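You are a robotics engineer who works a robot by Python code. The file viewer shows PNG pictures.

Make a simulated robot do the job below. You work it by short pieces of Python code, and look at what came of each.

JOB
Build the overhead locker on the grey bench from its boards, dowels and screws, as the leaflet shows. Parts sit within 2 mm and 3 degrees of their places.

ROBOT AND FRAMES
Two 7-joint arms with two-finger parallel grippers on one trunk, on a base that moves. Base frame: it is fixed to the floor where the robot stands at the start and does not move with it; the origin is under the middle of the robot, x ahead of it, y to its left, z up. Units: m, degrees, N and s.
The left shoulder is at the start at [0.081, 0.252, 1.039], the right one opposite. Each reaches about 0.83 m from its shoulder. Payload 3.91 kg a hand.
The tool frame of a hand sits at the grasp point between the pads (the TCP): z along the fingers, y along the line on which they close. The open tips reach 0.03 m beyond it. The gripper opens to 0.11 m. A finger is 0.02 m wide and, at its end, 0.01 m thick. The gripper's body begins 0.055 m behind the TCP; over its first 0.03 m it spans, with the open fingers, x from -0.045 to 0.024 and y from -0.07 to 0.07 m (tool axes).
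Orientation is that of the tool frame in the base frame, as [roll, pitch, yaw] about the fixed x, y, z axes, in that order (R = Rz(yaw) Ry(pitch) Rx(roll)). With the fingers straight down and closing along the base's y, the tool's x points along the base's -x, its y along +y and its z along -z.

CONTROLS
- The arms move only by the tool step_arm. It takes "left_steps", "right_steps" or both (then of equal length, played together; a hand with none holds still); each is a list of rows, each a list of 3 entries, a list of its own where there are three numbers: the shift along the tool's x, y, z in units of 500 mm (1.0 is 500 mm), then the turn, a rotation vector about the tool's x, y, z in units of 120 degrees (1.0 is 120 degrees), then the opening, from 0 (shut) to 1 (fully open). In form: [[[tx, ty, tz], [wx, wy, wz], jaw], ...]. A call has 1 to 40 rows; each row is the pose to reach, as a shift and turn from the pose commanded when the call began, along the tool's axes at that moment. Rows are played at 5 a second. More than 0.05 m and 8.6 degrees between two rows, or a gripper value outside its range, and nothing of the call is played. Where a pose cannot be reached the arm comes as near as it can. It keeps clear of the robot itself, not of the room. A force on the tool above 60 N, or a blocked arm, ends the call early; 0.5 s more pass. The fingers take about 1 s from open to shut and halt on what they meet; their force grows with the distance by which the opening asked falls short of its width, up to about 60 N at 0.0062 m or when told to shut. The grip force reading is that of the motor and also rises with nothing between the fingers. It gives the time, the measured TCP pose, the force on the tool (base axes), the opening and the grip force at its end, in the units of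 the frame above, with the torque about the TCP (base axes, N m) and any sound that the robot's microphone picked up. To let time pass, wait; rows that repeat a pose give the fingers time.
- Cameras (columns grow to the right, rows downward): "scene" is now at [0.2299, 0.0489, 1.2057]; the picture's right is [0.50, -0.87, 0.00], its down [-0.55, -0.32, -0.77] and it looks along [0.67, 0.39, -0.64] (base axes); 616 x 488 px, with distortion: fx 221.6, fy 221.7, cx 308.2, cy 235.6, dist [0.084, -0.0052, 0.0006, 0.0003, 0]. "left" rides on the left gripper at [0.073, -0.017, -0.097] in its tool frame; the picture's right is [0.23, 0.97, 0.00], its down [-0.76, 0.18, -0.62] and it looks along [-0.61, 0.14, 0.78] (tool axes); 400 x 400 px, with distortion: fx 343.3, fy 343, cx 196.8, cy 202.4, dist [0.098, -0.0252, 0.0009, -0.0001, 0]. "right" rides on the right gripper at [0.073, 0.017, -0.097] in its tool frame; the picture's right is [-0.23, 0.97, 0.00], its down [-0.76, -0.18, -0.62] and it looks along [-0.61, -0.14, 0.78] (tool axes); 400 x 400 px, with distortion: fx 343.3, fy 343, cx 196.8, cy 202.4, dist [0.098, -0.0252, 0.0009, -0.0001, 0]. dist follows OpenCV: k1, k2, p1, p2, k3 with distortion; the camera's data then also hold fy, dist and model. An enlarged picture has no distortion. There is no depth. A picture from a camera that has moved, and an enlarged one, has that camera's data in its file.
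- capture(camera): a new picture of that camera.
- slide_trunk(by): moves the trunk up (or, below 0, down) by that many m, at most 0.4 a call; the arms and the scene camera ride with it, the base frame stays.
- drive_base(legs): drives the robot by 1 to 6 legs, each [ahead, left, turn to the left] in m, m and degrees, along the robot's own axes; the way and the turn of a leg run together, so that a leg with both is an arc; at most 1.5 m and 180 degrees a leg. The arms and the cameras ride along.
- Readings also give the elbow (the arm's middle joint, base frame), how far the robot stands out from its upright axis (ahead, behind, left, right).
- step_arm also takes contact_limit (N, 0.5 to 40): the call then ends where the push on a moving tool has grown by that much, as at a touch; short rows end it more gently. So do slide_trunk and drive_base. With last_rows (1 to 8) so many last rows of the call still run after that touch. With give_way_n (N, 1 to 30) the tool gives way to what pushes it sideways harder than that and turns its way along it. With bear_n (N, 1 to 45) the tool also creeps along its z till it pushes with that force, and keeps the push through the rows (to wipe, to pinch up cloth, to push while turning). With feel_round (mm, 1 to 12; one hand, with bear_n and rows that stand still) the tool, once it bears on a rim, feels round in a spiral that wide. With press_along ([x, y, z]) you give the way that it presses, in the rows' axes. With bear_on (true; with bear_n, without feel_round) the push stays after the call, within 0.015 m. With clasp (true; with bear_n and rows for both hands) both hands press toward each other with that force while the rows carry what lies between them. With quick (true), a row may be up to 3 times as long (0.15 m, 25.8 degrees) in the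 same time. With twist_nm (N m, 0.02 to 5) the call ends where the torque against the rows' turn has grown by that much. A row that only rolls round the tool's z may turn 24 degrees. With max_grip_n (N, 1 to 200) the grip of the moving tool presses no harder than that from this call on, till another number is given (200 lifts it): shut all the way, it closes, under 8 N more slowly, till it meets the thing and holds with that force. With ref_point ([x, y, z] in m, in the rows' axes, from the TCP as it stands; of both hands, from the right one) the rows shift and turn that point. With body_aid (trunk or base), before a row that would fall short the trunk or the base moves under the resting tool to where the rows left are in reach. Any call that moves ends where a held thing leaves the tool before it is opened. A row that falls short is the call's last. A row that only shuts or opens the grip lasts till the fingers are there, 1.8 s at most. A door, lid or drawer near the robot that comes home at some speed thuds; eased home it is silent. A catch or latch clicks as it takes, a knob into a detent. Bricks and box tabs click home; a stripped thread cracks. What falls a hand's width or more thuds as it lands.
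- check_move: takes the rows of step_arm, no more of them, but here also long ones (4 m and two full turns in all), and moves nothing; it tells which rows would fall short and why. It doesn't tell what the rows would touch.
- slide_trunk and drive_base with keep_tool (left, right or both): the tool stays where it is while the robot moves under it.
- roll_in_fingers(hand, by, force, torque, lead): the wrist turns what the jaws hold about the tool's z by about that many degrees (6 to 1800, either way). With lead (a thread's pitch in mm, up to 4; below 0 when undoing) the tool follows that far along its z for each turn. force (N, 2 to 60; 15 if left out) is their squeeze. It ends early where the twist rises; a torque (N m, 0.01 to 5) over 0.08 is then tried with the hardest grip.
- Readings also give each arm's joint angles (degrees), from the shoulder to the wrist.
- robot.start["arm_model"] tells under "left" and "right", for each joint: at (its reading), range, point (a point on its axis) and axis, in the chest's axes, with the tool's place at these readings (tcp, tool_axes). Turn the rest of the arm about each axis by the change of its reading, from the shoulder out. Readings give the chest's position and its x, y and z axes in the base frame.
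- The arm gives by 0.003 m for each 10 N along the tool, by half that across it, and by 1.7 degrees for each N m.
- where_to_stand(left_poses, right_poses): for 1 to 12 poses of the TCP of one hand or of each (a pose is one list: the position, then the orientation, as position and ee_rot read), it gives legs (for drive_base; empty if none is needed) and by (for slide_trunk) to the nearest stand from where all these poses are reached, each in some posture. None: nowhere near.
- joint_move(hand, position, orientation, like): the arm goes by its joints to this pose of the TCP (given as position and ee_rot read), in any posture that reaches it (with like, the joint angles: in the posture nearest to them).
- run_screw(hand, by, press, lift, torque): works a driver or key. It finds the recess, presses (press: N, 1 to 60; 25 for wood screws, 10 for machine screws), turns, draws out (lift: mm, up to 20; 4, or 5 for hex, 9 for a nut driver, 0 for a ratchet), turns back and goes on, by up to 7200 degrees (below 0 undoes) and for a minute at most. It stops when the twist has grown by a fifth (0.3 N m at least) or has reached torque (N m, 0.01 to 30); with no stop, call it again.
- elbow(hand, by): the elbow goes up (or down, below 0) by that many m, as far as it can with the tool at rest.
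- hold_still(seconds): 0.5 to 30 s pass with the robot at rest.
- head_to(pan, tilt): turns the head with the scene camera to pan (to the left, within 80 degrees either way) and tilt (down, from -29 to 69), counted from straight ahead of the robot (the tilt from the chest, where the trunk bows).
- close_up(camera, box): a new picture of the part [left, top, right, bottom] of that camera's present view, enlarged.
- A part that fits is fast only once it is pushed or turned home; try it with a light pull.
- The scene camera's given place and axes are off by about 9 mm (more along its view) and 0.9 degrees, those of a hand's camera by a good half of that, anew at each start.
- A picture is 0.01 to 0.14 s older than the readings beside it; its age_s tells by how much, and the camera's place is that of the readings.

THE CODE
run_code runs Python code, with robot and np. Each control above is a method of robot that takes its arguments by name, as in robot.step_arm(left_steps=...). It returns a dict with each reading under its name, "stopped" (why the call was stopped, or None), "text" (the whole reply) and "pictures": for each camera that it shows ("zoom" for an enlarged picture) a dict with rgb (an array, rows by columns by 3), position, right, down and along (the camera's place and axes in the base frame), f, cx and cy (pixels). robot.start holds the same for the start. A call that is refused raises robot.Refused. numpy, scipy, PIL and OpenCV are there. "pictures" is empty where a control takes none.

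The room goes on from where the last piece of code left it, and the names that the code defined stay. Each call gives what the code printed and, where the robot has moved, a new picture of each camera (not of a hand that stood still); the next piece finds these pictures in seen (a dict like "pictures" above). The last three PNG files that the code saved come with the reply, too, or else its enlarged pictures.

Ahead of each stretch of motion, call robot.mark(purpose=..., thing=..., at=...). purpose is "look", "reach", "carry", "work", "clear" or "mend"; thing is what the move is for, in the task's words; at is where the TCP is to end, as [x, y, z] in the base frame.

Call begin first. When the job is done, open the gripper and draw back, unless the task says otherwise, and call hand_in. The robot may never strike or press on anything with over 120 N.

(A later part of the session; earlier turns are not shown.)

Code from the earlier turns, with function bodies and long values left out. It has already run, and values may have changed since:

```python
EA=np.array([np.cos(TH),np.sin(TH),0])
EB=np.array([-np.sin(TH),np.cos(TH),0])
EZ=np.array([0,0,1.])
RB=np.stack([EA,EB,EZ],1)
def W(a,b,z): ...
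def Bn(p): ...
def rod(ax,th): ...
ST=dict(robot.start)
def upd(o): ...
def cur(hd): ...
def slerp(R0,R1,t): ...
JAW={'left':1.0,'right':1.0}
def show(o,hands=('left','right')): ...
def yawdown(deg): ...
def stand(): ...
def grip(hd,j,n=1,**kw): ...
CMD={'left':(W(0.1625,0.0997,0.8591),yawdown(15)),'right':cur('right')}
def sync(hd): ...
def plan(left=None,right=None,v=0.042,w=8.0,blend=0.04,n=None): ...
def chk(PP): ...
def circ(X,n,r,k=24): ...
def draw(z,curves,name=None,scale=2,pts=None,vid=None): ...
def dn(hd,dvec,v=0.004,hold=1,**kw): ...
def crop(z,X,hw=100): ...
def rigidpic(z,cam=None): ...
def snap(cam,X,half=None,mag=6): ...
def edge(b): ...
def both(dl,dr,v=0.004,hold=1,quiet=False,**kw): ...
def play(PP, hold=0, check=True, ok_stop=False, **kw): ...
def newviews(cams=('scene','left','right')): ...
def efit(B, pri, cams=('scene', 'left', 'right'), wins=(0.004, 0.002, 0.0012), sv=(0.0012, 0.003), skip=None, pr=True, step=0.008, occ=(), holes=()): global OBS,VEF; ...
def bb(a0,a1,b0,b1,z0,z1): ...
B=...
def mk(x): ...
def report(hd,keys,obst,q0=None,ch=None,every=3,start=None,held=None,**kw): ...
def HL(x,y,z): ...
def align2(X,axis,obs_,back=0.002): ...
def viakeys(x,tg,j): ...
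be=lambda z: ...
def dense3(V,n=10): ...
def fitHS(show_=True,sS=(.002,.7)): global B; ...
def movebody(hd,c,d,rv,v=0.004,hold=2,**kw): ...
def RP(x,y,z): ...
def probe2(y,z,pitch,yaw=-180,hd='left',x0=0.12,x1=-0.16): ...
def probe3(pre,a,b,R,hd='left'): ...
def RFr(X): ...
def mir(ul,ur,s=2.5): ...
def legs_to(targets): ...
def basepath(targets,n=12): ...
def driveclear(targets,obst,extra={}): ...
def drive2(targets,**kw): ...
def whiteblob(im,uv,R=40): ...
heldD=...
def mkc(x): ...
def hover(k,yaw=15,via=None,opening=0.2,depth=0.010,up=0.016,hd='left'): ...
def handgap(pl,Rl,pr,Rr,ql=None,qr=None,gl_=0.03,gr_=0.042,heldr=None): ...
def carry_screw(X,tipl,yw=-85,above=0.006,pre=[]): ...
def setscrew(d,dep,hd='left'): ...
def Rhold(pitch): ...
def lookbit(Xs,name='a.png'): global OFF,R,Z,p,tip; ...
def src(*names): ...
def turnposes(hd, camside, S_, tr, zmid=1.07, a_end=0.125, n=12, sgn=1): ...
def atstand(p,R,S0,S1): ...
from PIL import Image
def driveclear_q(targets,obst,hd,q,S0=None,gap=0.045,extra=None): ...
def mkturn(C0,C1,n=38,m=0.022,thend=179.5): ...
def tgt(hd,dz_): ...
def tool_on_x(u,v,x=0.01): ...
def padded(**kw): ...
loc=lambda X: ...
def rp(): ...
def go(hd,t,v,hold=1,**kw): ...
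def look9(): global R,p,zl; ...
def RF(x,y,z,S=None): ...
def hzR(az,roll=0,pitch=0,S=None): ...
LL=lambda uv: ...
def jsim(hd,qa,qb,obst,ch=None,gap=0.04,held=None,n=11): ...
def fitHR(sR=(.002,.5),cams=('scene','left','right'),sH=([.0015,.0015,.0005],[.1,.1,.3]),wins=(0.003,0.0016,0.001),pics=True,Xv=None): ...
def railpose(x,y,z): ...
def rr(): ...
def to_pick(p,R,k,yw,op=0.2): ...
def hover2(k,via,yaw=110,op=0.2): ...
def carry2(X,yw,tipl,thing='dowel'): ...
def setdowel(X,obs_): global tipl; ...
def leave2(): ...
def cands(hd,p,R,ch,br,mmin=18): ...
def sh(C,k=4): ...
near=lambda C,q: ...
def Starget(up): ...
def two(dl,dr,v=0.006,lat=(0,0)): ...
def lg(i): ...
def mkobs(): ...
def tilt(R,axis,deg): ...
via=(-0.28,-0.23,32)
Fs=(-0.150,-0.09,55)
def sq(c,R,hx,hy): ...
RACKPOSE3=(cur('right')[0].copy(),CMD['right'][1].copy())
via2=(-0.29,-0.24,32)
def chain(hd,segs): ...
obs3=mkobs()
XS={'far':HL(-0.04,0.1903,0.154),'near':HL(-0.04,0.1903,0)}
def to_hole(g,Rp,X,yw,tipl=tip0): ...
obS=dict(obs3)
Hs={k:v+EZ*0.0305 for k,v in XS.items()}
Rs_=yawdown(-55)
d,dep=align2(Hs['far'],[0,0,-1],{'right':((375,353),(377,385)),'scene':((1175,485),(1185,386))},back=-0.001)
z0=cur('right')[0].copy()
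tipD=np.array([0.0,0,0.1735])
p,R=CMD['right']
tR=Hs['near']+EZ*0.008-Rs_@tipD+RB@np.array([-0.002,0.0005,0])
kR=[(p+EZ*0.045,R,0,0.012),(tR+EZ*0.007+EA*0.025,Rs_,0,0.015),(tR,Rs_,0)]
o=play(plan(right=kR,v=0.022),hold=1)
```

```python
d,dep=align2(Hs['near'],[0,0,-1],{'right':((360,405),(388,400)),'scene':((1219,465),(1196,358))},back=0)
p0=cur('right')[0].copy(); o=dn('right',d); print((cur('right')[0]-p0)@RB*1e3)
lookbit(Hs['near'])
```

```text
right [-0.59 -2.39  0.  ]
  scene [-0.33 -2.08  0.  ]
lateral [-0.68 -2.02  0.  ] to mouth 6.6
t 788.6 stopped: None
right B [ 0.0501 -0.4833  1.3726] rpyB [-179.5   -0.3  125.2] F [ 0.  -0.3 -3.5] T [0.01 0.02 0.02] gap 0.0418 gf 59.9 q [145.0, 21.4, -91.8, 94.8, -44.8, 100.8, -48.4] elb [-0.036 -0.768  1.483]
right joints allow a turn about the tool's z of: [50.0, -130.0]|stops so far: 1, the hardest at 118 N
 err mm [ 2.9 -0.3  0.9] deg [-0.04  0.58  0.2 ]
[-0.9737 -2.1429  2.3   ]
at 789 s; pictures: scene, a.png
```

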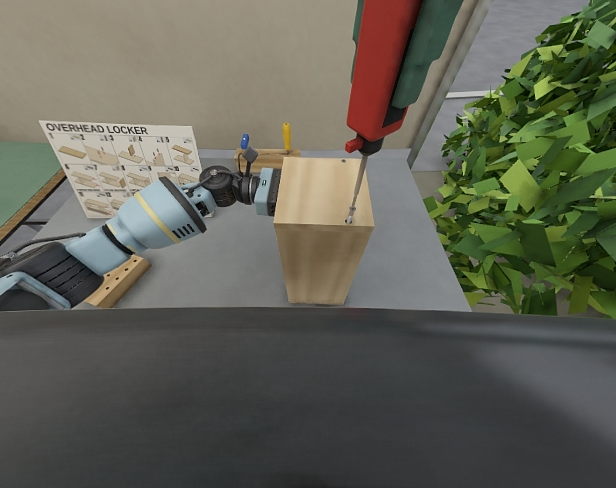

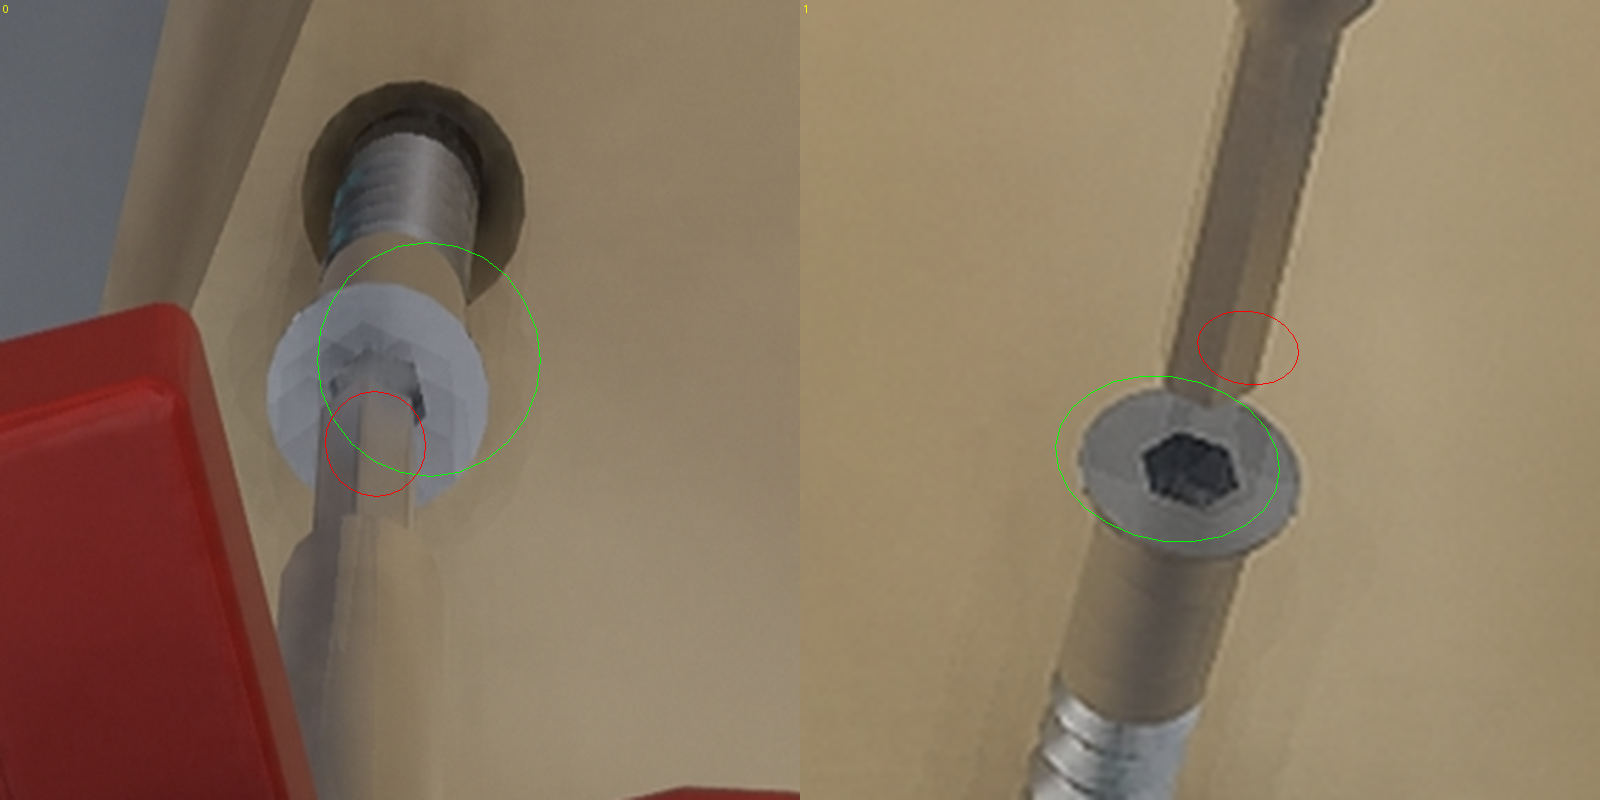

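```python
d,dep=align2(Hs['near'],[0,0,-1],{'right':((378,399),(364,425)),'scene':((1190,469),(1212,373))},back=0)
assert np.linalg.norm(d)<0.0016
z0=cur('right')[0].copy()
robot.mark(purpose='work',thing='near screw of the right side',at=(z0-EZ*0.038).round(3).tolist())
o=upd(robot.run_screw(hand='right',by=7200,press=25,lift=5)); sync('right'); show(o); print((cur('right')[0]-z0)@RB*1e3)
```

```text
right [ 0.83 -1.05  0.  ]
  scene [ 2.45 -0.79  0.  ]
lateral [ 0.7  -0.35  0.  ] to mouth 8.9
t 812.0 stopped: the twist has grown
left B [ 0.2043 -0.4051  1.0657] rpyB [-179.7  -86.2  -92.5] F [-1.4 -2.2  0.5] T [ 0.46  0.15 -0.01] gap 0.0157 gf 60.4 q [61.1, 33.4, -63.4, 87.9, -38.3, 45.5, -83.6] elb [-0.019 -0.009  1.084]
right B [ 0.0492 -0.4848  1.3323] rpyB [179.6  -0.8 129. ] F [-0.1  0.4 -3. ] T [ 0.08  0.02 -0.01] gap 0.0418 gf 59.6 q [140.5, 24.0, -90.6, 102.2, -48.9, 96.4, -48.5] elb [-0.024 -0.78   1.463]
heard: click|stops so far: 1, the hardest at 118 N|turned: 0.0|stopped: the twist has grown
[ -0.8556  -1.4825 -40.3   ]
at 812 s; pictures: scene, right
```

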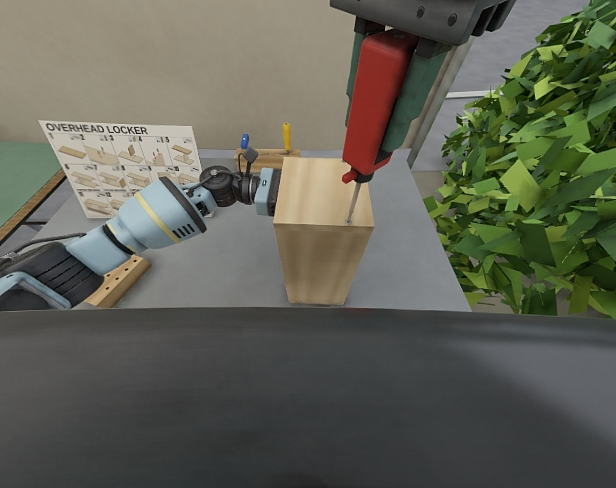

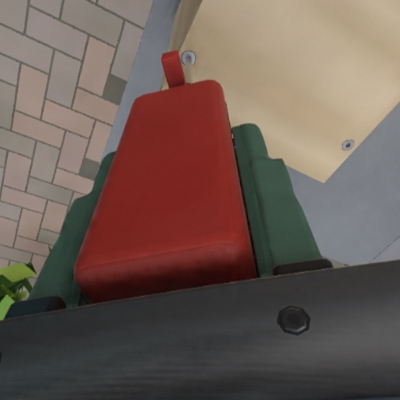

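```python
pL,RL=CMD['left']; pR,RR=CMD['right']
HR=B['H'][1]
def divR(hd):
    z=-HR[:,0] if hd=='left' else HR[:,0]; xx=HR[:,2]; return np.column_stack([xx,np.cross(z,xx),z])
TRL=(RF(0.40,0.21,1.02),divR('left'))
kL=[(pL-RL[:,2]*0.09,RL,0.38,0.03),TRL+(0.42,)]
CAR=(RF(0.36,-0.13,1.378),yawdown(-55))
kR=[(pR+EZ*0.04,RR,0,0.012),CAR+(0,)]
Q=report('left',kL,obs3,start=(pL,RL,0.38),every=5); Q2=report('right',kR,obs3,held=heldD,every=2)
driveclear_q([via,Fs],obs3,'right',Q2[-1],extra=heldD); driveclear_q([via,Fs],obs3,'left',Q[-1])
print(edge(-0.44))
```

```text
0 [61, 34, -63, 88, -38, 46, -84] elb [-0.02, -0.0, 1.09] tcp [0.21, -0.4, 1.07] 
   5 [58, 48, -62, 90, -27, 56, -71] elb [-0.07, 0.06, 1.11] tcp [0.19, -0.29, 1.06] 
   10 [56, 56, -68, 93, -16, 58, -44] elb [-0.1, 0.09, 1.12] tcp [0.15, -0.24, 1.04] 
   15 [56, 62, -74, 94, -9, 61, -24] elb [-0.12, 0.11, 1.14] tcp [0.13, -0.21, 1.02] 
rows 16 margin 54.0 maxstep 5.0 maxerr 0.0 {'p1': (0.028, 0), 'p2': (0.005, 0), 'p4': (0.047, 0), 'p5': (0.039, 0)}
   0 [141, 24, -90, 101, -49, 97, -49] elb [-0.02, -0.78, 1.47] tcp [0.05, -0.48, 1.34] 
   2 [143, 25, -90, 96, -47, 103, -52] elb [-0.03, -0.78, 1.47] tcp [0.06, -0.5, 1.37] 
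   4 [142, 29, -91, 93, -50, 106, -56] elb [-0.04, -0.81, 1.46] tcp [0.09, -0.54, 1.38] 
   5 [142, 30, -92, 93, -50, 106, -56] elb [-0.04, -0.81, 1.46] tcp [0.09, -0.55, 1.38] 
rows 6 margin 9.0 maxstep 3.0 maxerr 0.0 {'held-p0': (0.02, 0), 'held-p5': (0.004, 0)}
{'p0': (0.06, [-0.2, -0.15, 45.42]), 'p4': (0.061, [-0.26, -0.34, 13.39]), 'p5': (0.043, [-0.27, -0.41, 2.76])}
{}
-0.0017240000000000007
at 812 s; pictures: none, as the robot has not moved
```

```python
robot.mark(purpose='clear',thing='locker',at=TRL[0].round(3).tolist())
o=grip('left',0.38); assert not o['stopped']
PL=plan(left=kL)['left']; PR=plan(right=kR,v=0.018)['right']; PR+= [PR[-1]]*(len(PL)-len(PR)); print(len(PL),len(PR))
o=play({'left':PL,'right':PR})
newviews()
draw(snap('scene',HL(-0.02,0.18,-0.004)),[],'a.png',2)
Bx=efit({'H':B['H']},{'H':([.002,.002,.0005],[.1,.1,.6])},wins=(0.004,0.002,0.001)); B.update(Bx); obs3=mkobs(); obs3['hedge']=bb(-0.4,0.8,-1.3,-1.05,0,1.35)
driveclear([via,Fs],obs3,{'driver':cur('right')[0]+heldD@cur('right')[1].T})
```

```text
t 813.1 stopped: None
left B [ 0.2053 -0.4057  1.0656] rpyB [-179.7  -86.1  -91.9] F [-0.7 -0.6  0.6] T [-0.01 -0.01 -0.01] gap 0.0418 gf 0.1 q [60.9, 33.5, -63.4, 88.2, -38.4, 44.8, -83.5] elb [-0.018 -0.01   1.087]
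left joints allow a turn about the tool's z of: [100.0, -320.0]|stops so far: 1, the hardest at 118 N
16 16
t 817.0 stopped: None
left B [ 0.1292 -0.2112  1.0197] rpyB [90.1  0.2 -1.8] F [ 0.1 -0.4 -0.4] T [ 0.02  0.03 -0.03] gap 0.0456 gf 0.1 q [54.7, 62.0, -71.6, 94.3, -10.8, 60.6, -22.3] elb [-0.122  0.109  1.134]
right B [ 0.0895 -0.5495  1.3768] rpyB [179.9  -0.4 124.7] F [ 0.5  0.4 -2.9] T [0.01 0.03 0.02] gap 0.0418 gf 60.3 q [142.1, 29.5, -91.4, 92.8, -50.2, 106.5, -56.0] elb [-0.041 -0.811  1.46 ]
left joints allow a turn about the tool's z of: [190.0, -230.0]|right joints allow a turn about the tool's z of: [250.0, -120.0]|stops so far: 1, the hardest at 118 N
 err mm [ 0.2 -1.  -0.3] deg [ 0.18  0.21 -0.03]
 err mm [-0.1  0.8 -1.2] deg [ 0.39  0.15 -0.3 ]
H moved [-0.6  0.3  0.1] [ 0.03 -0.   -0.2 ] -> [ 0.0499 -0.4415  0.9693] [89.98  0.04 88.03] sd [0.8  0.77 0.44]
n {'scene': 212, 'left': 105, 'right': 23} med res mm 0.077 grow -0.08 {'scene': ([-0.4, -0.1, -0.1], [-0.03, -0.02, 0.01]), 'left': ([-0.0, 0.4, -0.6], [-0.02, 0.04, -0.07]), 'right': ([0.6, -0.4, 0.3], [-0.05, -0.08, 0.04])}
{('body', 'bench'): (0.025, [-0.15, -0.09, 55.0]), ('right', 'p0'): (0.06, [-0.2, -0.15, 45.42]), ('right', 'p4'): (0.067, [-0.19, -0.14, 47.33]), ('right', 'p5'): (0.046, [-0.2, -0.15, 45.42]), ('driver', 'p0'): (0.072, [-0.27, -0.41, 2.76]), ('driver', 'p4'): (0.06, [-0.26, -0.34, 13.39]), ('driver', 'p5'): (0.042, [-0.27, -0.41, 2.76])}
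at 817 s; pictures: scene, right, left, a.png
```

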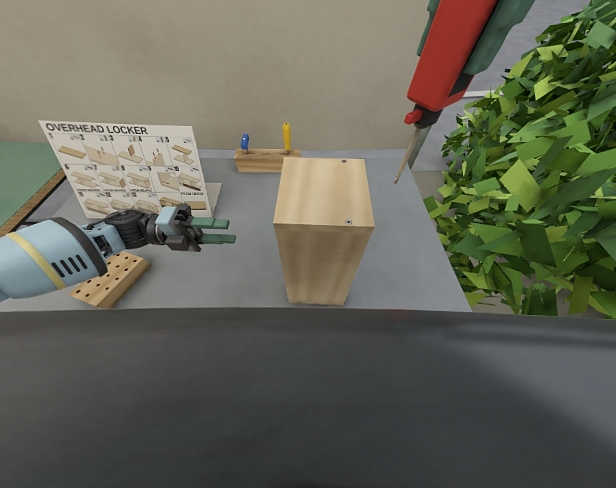

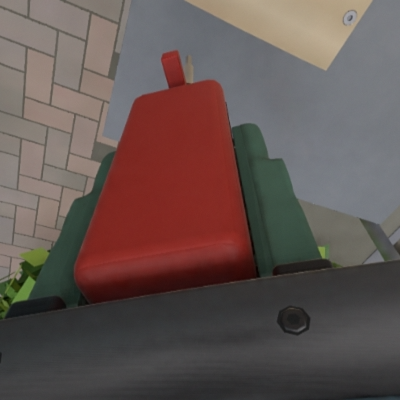

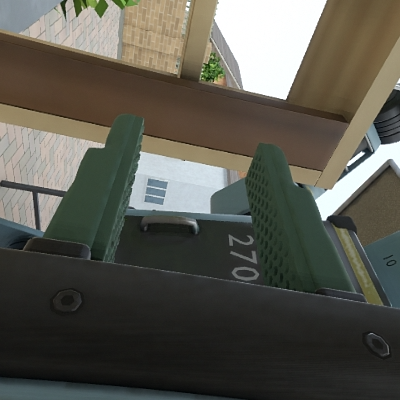

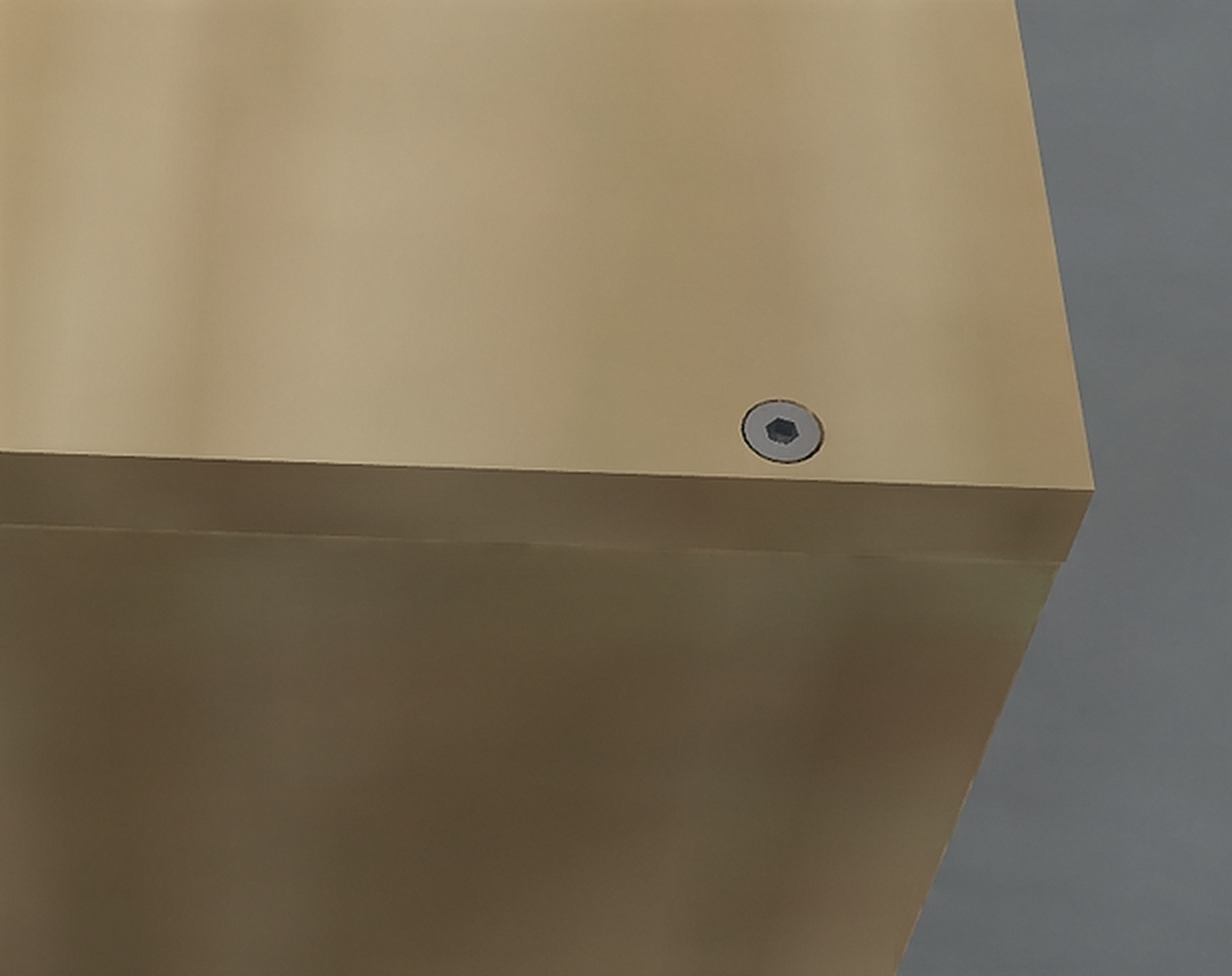

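```python
z1=robot.close_up(camera='left',box=[266,70,399,203])
z2=robot.close_up(camera='left',box=[140,20,273,153])
```

```text
at 817 s; pictures: 2337_zoom.png, 2338_zoom.png
```

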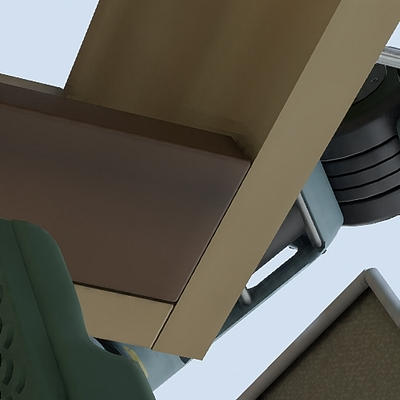

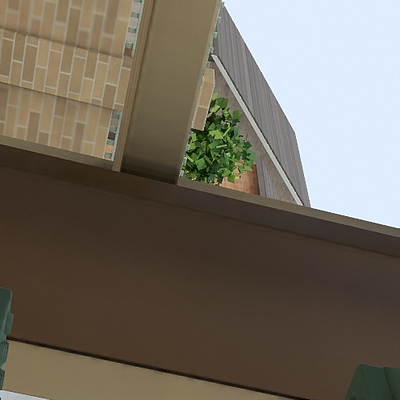

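```python
Xj=HL(0.08,0.1743,0.006)
z=snap('left',Xj,mag=6); print(z['f'],z['f']/((Xj-z['position'])@z['along'])/1000,'px/mm')
zc=crop(z,Xj,100); draw(zc,[],'a.png',5)
```

```text
2066.6 6.880692801652847 px/mm
at 817 s; pictures: a.png
```

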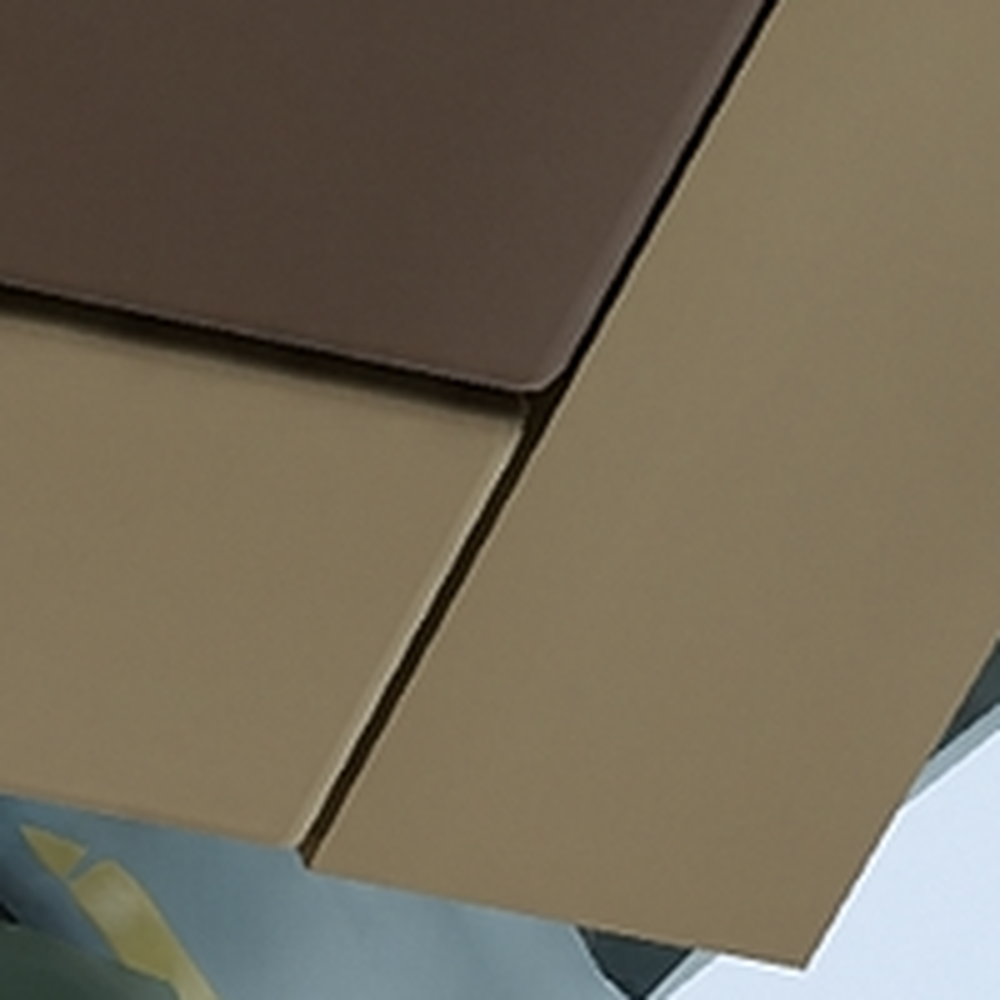

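```python
robot.mark(purpose='carry',thing='electric driver',at=RACKPOSE3[0].round(3).tolist())
o=drive2([via,Fs]); show(o,('right',))
gp,gR=RACKPOSE3; gR=cur('right')[1] if False else gR
obD=dict(obs3); obD['rack']=bb(0.64,0.70,-0.34,-0.14,0.779,0.85); obD['blue']=bb(0.64,0.70,-0.18,-0.15,0.85,0.96); obD['yel']=bb(0.65,0.69,-0.335,-0.295,0.85,0.99)
kB=[(W(0.459,-0.025,1.325),gR,0,0.12),(W(0.645,-0.20,1.17),gR,0,0.06),(gp+EZ*0.105,gR,0,0.015),(gp+EZ*0.075,gR,0)]
Q=report('right',kB,obD,held=heldD,every=4); PP=plan(right=kB,v=0.036); print(chk(PP))
```

```text
legs [[0.044, 0.188, 31.9], [0.192, 0.012, 23.0]] None
stand [-0.1455 -0.0922 55.    ] trunk [-0.506, 0.008] chestB [-0.1514 -0.0992  1.2567] pitch 9.1 out [0.501, 0.28, 0.604, 0.455] head [0.0, 54.9]
t 820.9 stopped: None
right B [0.1668 0.1282 1.3782] rpyB [-179.9   -0.5  179.6] F [-0.1  0.6 -3.2] T [0.01 0.01 0.  ] gap 0.0418 gf 59.8 q [142.1, 29.5, -91.4, 92.8, -50.2, 106.5, -56.0] elb [ 0.308 -0.128  1.462]
stops so far: 1, the hardest at 118 N
   0 [142, 31, -92, 93, -51, 107, -57] elb [0.31, -0.13, 1.46] tcp [0.17, 0.12, 1.38] 
   4 [140, 50, -94, 97, -59, 113, -73] elb [0.36, -0.22, 1.41] tcp [0.3, 0.06, 1.35] 
   8 [143, 64, -105, 89, -71, 115, -99] elb [0.37, -0.29, 1.37] tcp [0.44, -0.02, 1.32] 
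   12 [140, 76, -109, 78, -85, 111, -124] elb [0.37, -0.34, 1.32] tcp [0.56, -0.12, 1.24] 
   16 [130, 79, -115, 58, -88, 98, -148] elb [0.38, -0.35, 1.29] tcp [0.65, -0.21, 1.14] 
   20 [116, 79, -120, 50, -78, 81, -156] elb [0.38, -0.34, 1.26] tcp [0.67, -0.24, 1.04] 
rows 21 margin 0.0 maxstep 7.0 maxerr 0.0 {'p5': (0.059, 20), 'yel': (0.035, 20), 'held-leaf': (0.058, 9), 'held-rack': (0.01, 20), 'held-blue': (0.029, 16), 'held-yel': (0.032, 20)}
every row is in reach
at 821 s; pictures: scene, right, left
```

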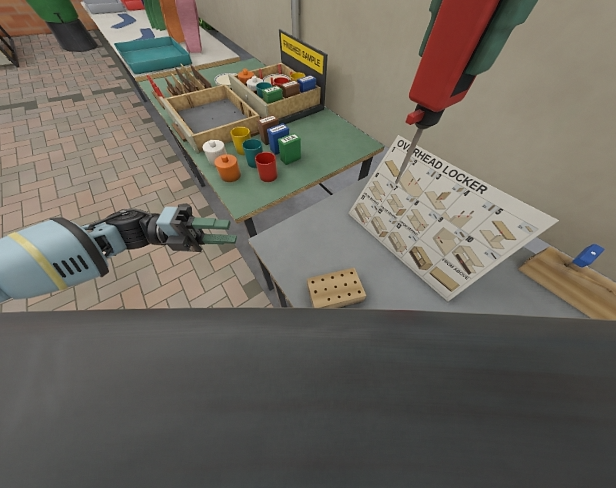

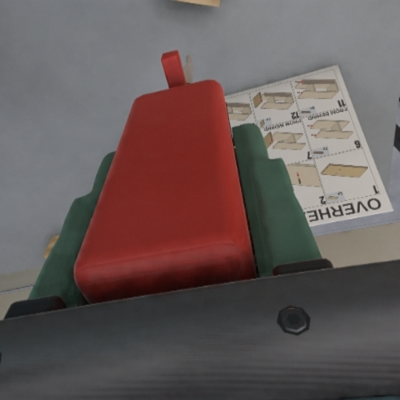

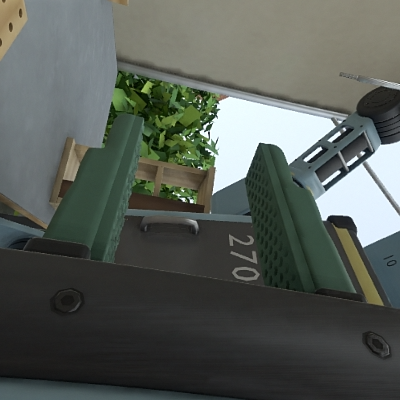

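```python
gR=slerp(RACKPOSE3[1],yawdown(0.3),0.7); XR=W(0.6695,-0.2400,0.850); tg=XR+EZ*0.010-gR@tipD
kB=[(W(0.459,-0.025,1.325),gR,0,0.12),(W(0.645,-0.20,1.17),gR,0,0.06),(tg+EZ*0.03,gR,0,0.015),(tg,gR,0)]
o=play(plan(right=kB,v=0.036),hold=2)
newviews(('right',)); p,R=cur('right'); tip=p+R@tipD
z=rigidpic(snap('right',(tip+XR)/2),'right'); z=crop(z,(tip+XR)/2,125); Z={'right':z}; OFF={'right':(0,4)}
draw(z,[circ(XR,EZ,0.005),circ(tip,EZ,0.0022)],'a.png',4)
```

```text
t 826.1 stopped: None
right B [ 0.6695 -0.2413  1.0317] rpyB [ 179.6    0.1 -179.8] F [ 0.2  0.6 -3.2] T [0.02 0.02 0.02] gap 0.0418 gf 59.7 q [110.9, 79.5, -113.6, 50.6, -80.3, 81.8, -155.5] elb [ 0.379 -0.344  1.256]
right joints allow a turn about the tool's z of: [330.0, -10.0]|stops so far: 1, the hardest at 118 N
 err mm [ 0.2 -0.8 -1.8] deg [ 0.22 -0.04 -0.1 ]
at 826 s; pictures: scene, right, a.png
```

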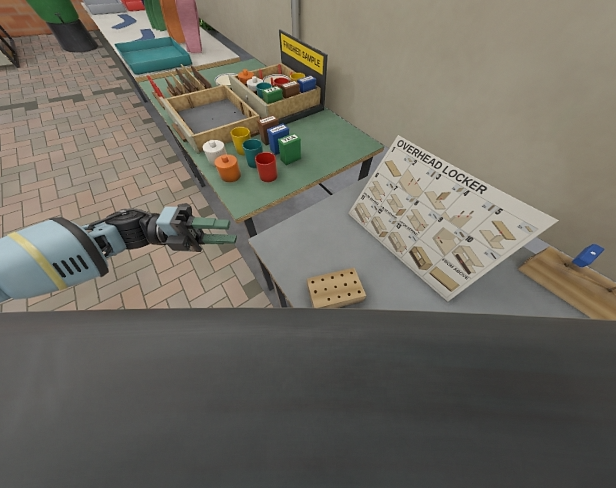

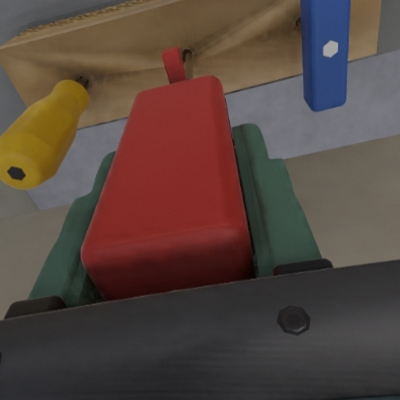

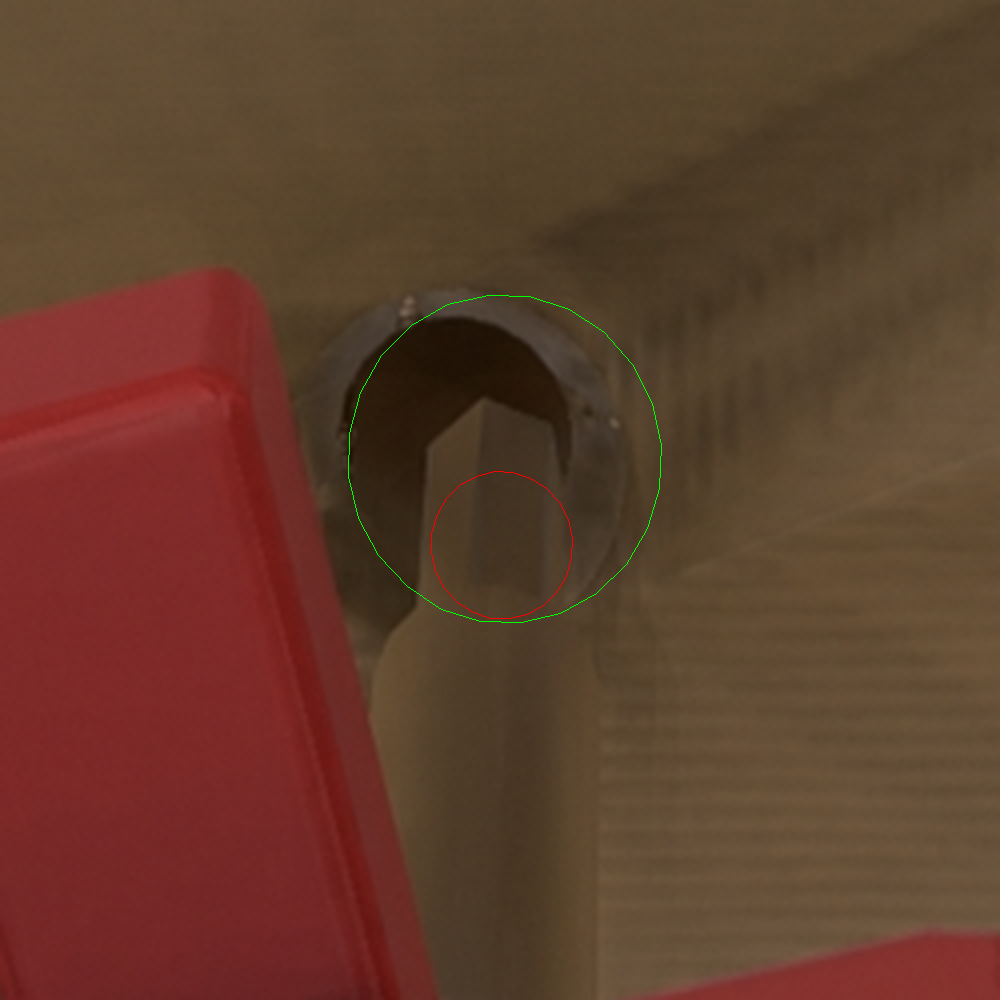

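```python
import glob
fs=sorted(glob.glob('pics/*_right.png'),key=lambda s:int(s.split('/')[1].split('_')[0])); print(fs[-6:])
ims=[np.array(Image.open(f).convert('RGB')) for f in fs[-6:]]
def redmask(im): 
    im=im.astype(float); return (im[...,0]>1.9*im[...,1])&(im[...,0]>1.9*im[...,2])&(im[...,0]>50)
from scipy import ndimage as ndi
for f,im in zip(fs[-6:],ims):
    m=ndi.binary_opening(redmask(im),iterations=2); lab,n=ndi.label(m); m=lab==(np.bincount(lab.ravel())[1:].argmax()+1); ys,xs=np.nonzero(m); print(f,m.sum(),xs.min(),xs.max(),ys.min(),ys.max())
a_,b_=ims[0],ims[-1]
Image.fromarray(np.hstack([a_,b_])).resize((1600,800),Image.LANCZOS).save('a.png')
```

```text
['pics/2310_right.png', 'pics/2316_right.png', 'pics/2336_right.png', 'pics/2342_right.png', 'pics/2345_right.png', 'pics/2347_right.png']
pics/2310_right.png 25927 75 253 51 288
pics/2316_right.png 26966 75 252 51 294
pics/2336_right.png 27014 75 252 51 294
pics/2342_right.png 26741 75 252 51 293
pics/2345_right.png 26552 82 250 47 292
pics/2347_right.png 25854 82 250 47 287
at 826 s; pictures: a.png
```

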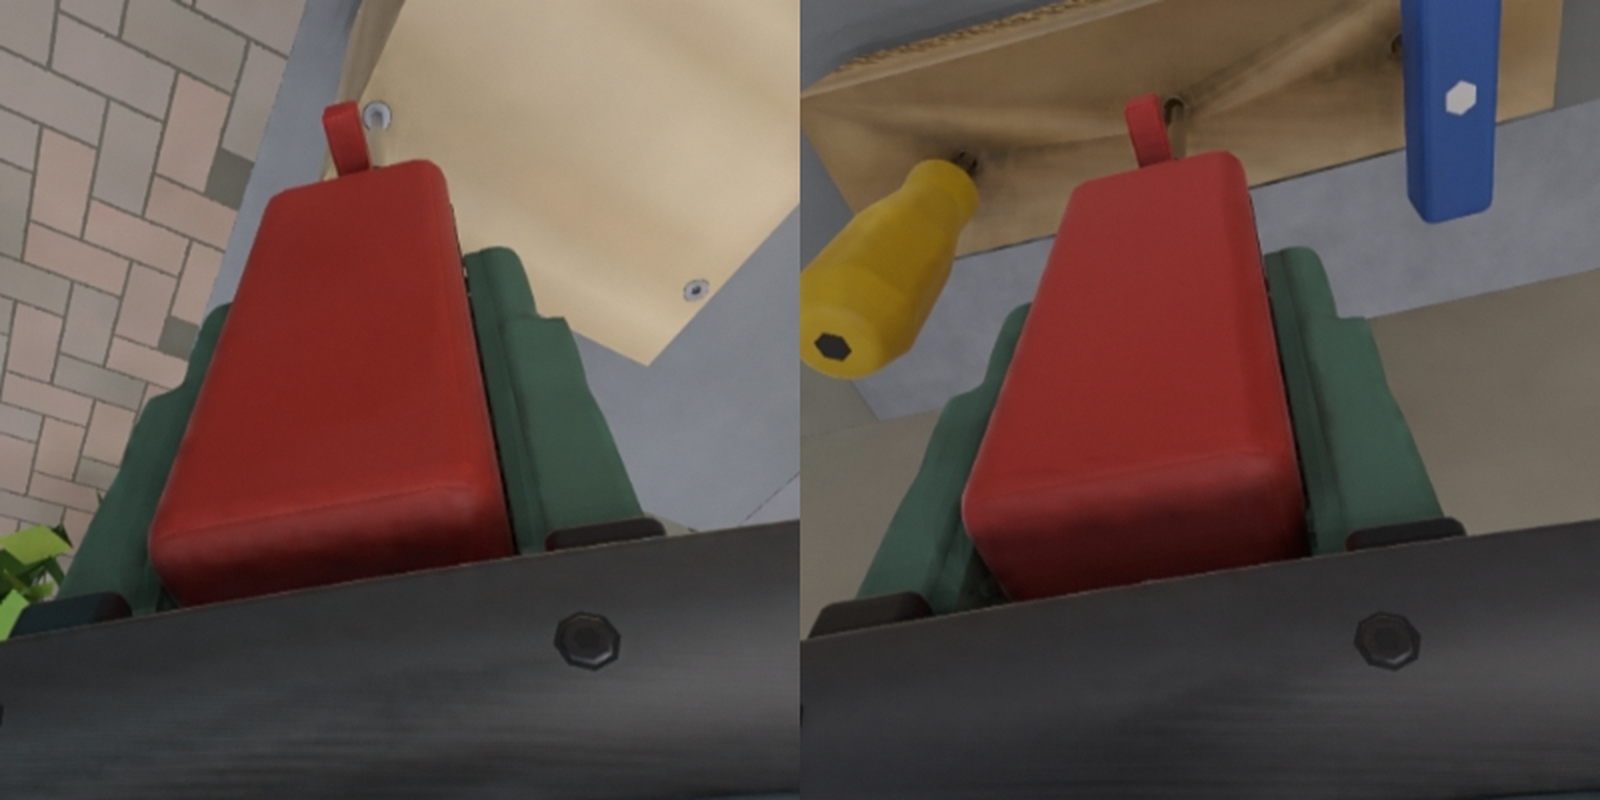

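```python
tipD=np.array([0,0,0.1805]); p,R=cur('right'); tip=p+R@tipD
d,dep=align2(XR,[0,0,-1],{'right':((463,455),(489,465))},back=0); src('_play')
```

```text
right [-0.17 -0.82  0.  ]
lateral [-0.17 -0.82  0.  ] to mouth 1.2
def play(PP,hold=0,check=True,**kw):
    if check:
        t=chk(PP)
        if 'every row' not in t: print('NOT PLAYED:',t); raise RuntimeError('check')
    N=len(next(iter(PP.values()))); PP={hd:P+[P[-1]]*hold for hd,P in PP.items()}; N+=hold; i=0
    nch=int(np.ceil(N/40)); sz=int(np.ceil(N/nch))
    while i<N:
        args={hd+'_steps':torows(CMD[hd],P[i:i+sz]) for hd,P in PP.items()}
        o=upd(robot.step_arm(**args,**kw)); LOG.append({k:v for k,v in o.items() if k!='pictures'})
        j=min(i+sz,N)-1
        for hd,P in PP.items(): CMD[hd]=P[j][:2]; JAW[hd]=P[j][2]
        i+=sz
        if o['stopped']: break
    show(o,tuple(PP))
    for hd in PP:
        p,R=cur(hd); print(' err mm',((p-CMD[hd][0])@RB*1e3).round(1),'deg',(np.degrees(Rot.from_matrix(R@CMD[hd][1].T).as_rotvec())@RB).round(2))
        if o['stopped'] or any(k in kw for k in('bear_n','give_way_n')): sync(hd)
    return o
at 826 s; pictures: none, as the robot has not moved
```

```python
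p0,R0=CMD['right']
o=play(plan(right=[(p0+d-EZ*0.003,None,0,0.001),(p0+d-EZ*0.025,None,0)],v=0.005),check=False,ok_stop=True,contact_limit=8); JAW['right']=0
print(Bn(cur('right')[0]))
```

```text
t 828.2 stopped: None
right B [ 0.6694 -0.2413  1.0076] rpyB [ 179.6    0.2 -179.8] F [-0.4  0.2 -2.2] T [-0.04 -0.01  0.04] gap 0.0418 gf 59.8 q [110.4, 78.5, -119.5, 49.9, -75.9, 77.3, -156.3] elb [ 0.382 -0.338  1.255]
right joints allow a turn about the tool's z of: [330.0, -10.0]|stops so far: 1, the hardest at 118 N
 err mm [ 0.2  0.  -0.9] deg [ 0.22 -0.14 -0.1 ]
[ 0.6694 -0.2413  1.0076]
at 828 s; pictures: scene, right
```

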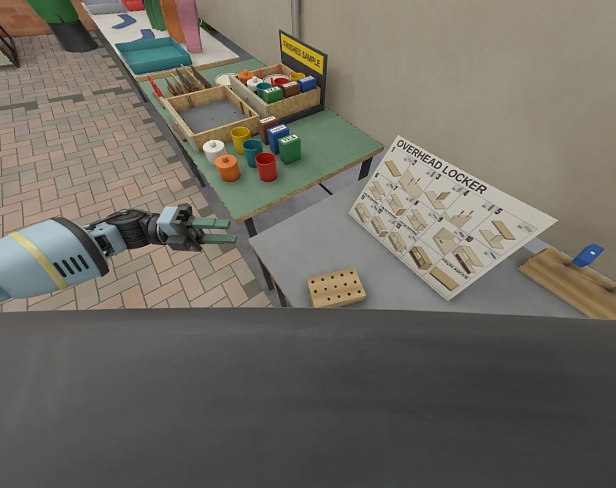

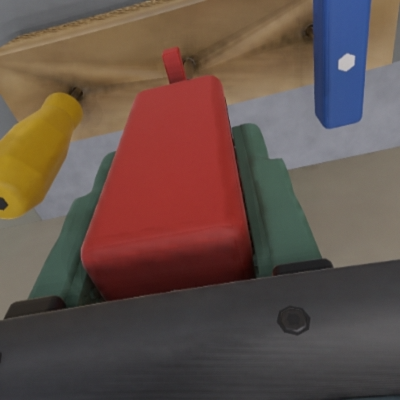

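```python
p0,R0=CMD['right']; dz=cur('right')[0][2]-0.9668
o=play(plan(right=[(p0-EZ*dz-EB*0.0004,None,0)],v=0.007),hold=1,check=False,give_way_n=3); JAW['right']=0
```

```text
t 830.3 stopped: None
right B [ 0.67   -0.2415  0.9664] rpyB [ 179.6    0.3 -179.8] F [ 0.4  0.5 -2.3] T [ 0.02 -0.08  0.02] gap 0.0418 gf 60.6 q [102.4, 76.5, -119.7, 47.3, -70.6, 71.0, -158.1] elb [ 0.382 -0.329  1.244]
right joints allow a turn about the tool's z of: [330.0, -10.0]|stops so far: 1, the hardest at 118 N
 err mm [ 0.9  0.3 -1.3] deg [ 0.22 -0.24 -0.1 ]
at 830 s; pictures: scene, right
```

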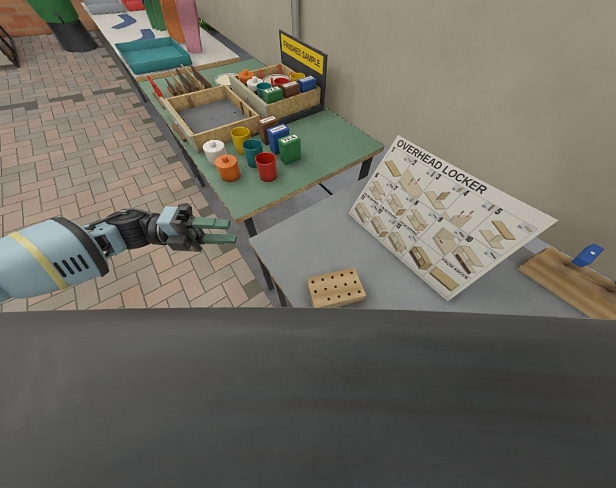

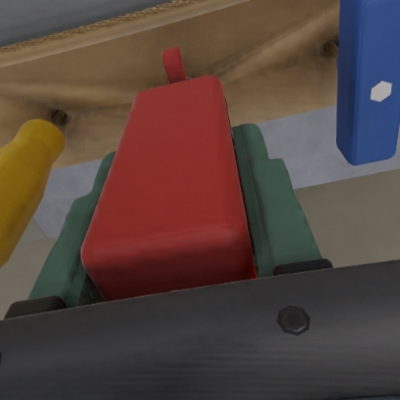

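```python
o=dn('right',-EZ*0.0025,v=0.003); print(o['right_contact_force'])
```

```text
t 830.9 stopped: None
right B [ 0.6695 -0.2418  0.9662] rpyB [ 179.7    0.3 -179.8] F [ 1.5 -0.8  3.4] T [-0.12 -0.15 -0.03] gap 0.0418 gf 59.8 q [101.9, 76.2, -119.7, 47.0, -70.4, 70.9, -158.2] elb [ 0.384 -0.327  1.246]
right joints allow a turn about the tool's z of: [330.0, -10.0]|stops so far: 1, the hardest at 118 N
 err mm [-0.5 -0.4  2.3] deg [-0.1 -0.  -0. ]
[1.7, 0.3, 3.4]
at 831 s; pictures: scene
```

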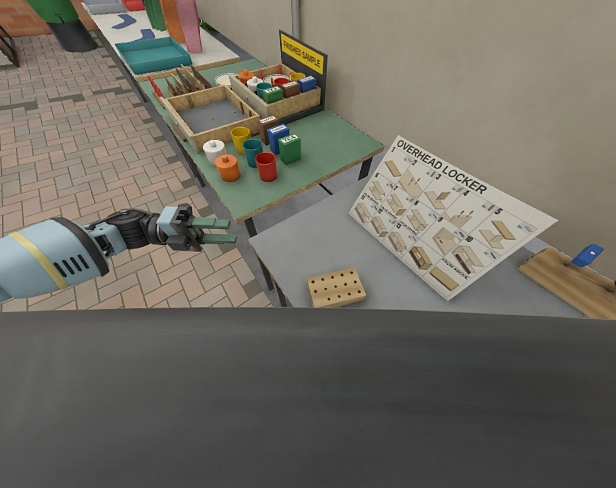

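```python
robot.mark(purpose='clear',thing='electric driver',at=(cur('right')[0]+EZ*0.09).round(3).tolist())
o=grip('right',0.6); assert not o['stopped']
S3=(-0.265,-0.41,-1.5); S0=stand(); HR=B['H'][1]
def torf(Rw,Sfrom,Sto): return rod(EZ,np.radians(Sto[2]-Sfrom[2]))@Rw
RdR=divR('right'); RdL=divR('left')
Rtr3=rod(HR[:,2],np.radians(-40))@RdR; print(Rtr3[:,2]@RB)
TRV=(RF(0.40,-0.19,1.26),torf(Rtr3,S3,S0))
p0,R0=CMD['right']
kT=[(p0+EZ*0.095,R0,0.6,0.02),(W(0.635,-0.18,1.15),R0,0.55,0.08),(W(0.46,-0.03,1.24),slerp(R0,TRV[1],0.35),0.45,0.12),TRV+(0.42,)]
obD['red']=bb(0.648,0.691,-0.262,-0.22,0.85,1.006)
QT=report('right',kT,obD,every=5); print(chk(plan(right=kT)))
driveclear_q([via2,S3],obs3,'right',QT[-1]); driveclear_q([via2,S3],obs3,'left',ST['left_joint angles'])
```

```text
t 831.9 stopped: None
right B [ 0.6696 -0.2419  0.9661] rpyB [ 179.8    0.3 -179.8] F [ 0.1  1.1 -0.2] T [0.02 0.01 0.  ] gap 0.0655 gf 0.0 q [102.0, 76.3, -119.6, 47.1, -70.5, 70.9, -158.1] elb [ 0.384 -0.327  1.246]
right joints allow a turn about the tool's z of: [330.0, -10.0]|stops so far: 1, the hardest at 118 N
[ 0.0265  0.7651 -0.6434]
   0 [103, 76, -119, 47, -71, 72, -158] elb [0.38, -0.33, 1.25] tcp [0.67, -0.24, 0.97] 
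   5 [128, 79, -112, 64, -88, 98, -140] elb [0.38, -0.35, 1.29] tcp [0.63, -0.18, 1.14] 
   10 [131, 69, -109, 78, -67, 114, -79] elb [0.38, -0.3, 1.32] tcp [0.49, -0.06, 1.22] 
   15 [132, 64, -109, 87, -42, 102, -26] elb [0.39, -0.27, 1.34] tcp [0.38, 0.03, 1.25] 
   20 [133, 63, -111, 103, -32, 73, 19] elb [0.38, -0.27, 1.35] tcp [0.28, 0.1, 1.26] 
   23 [135, 61, -113, 109, -33, 60, 36] elb [0.38, -0.26, 1.35] tcp [0.24, 0.13, 1.26] 
rows 24 margin 1.0 maxstep 13.0 maxerr 0.0 {'p5': (0.057, 1), 'blue': (0.012, 0), 'yel': (0.004, 0), 'red': (0.005, 0)}
every row is in reach
{'p0': (0.058, [-0.19, -0.15, 47.33]), 'p2': (0.075, [-0.26, -0.32, 15.25]), 'p4': (0.064, [-0.19, -0.15, 47.33]), 'p5': (0.044, [-0.19, -0.15, 47.33]), 'hedge': (0.035, [-0.27, -0.41, -1.5])}
{}
at 832 s; pictures: scene, right
```

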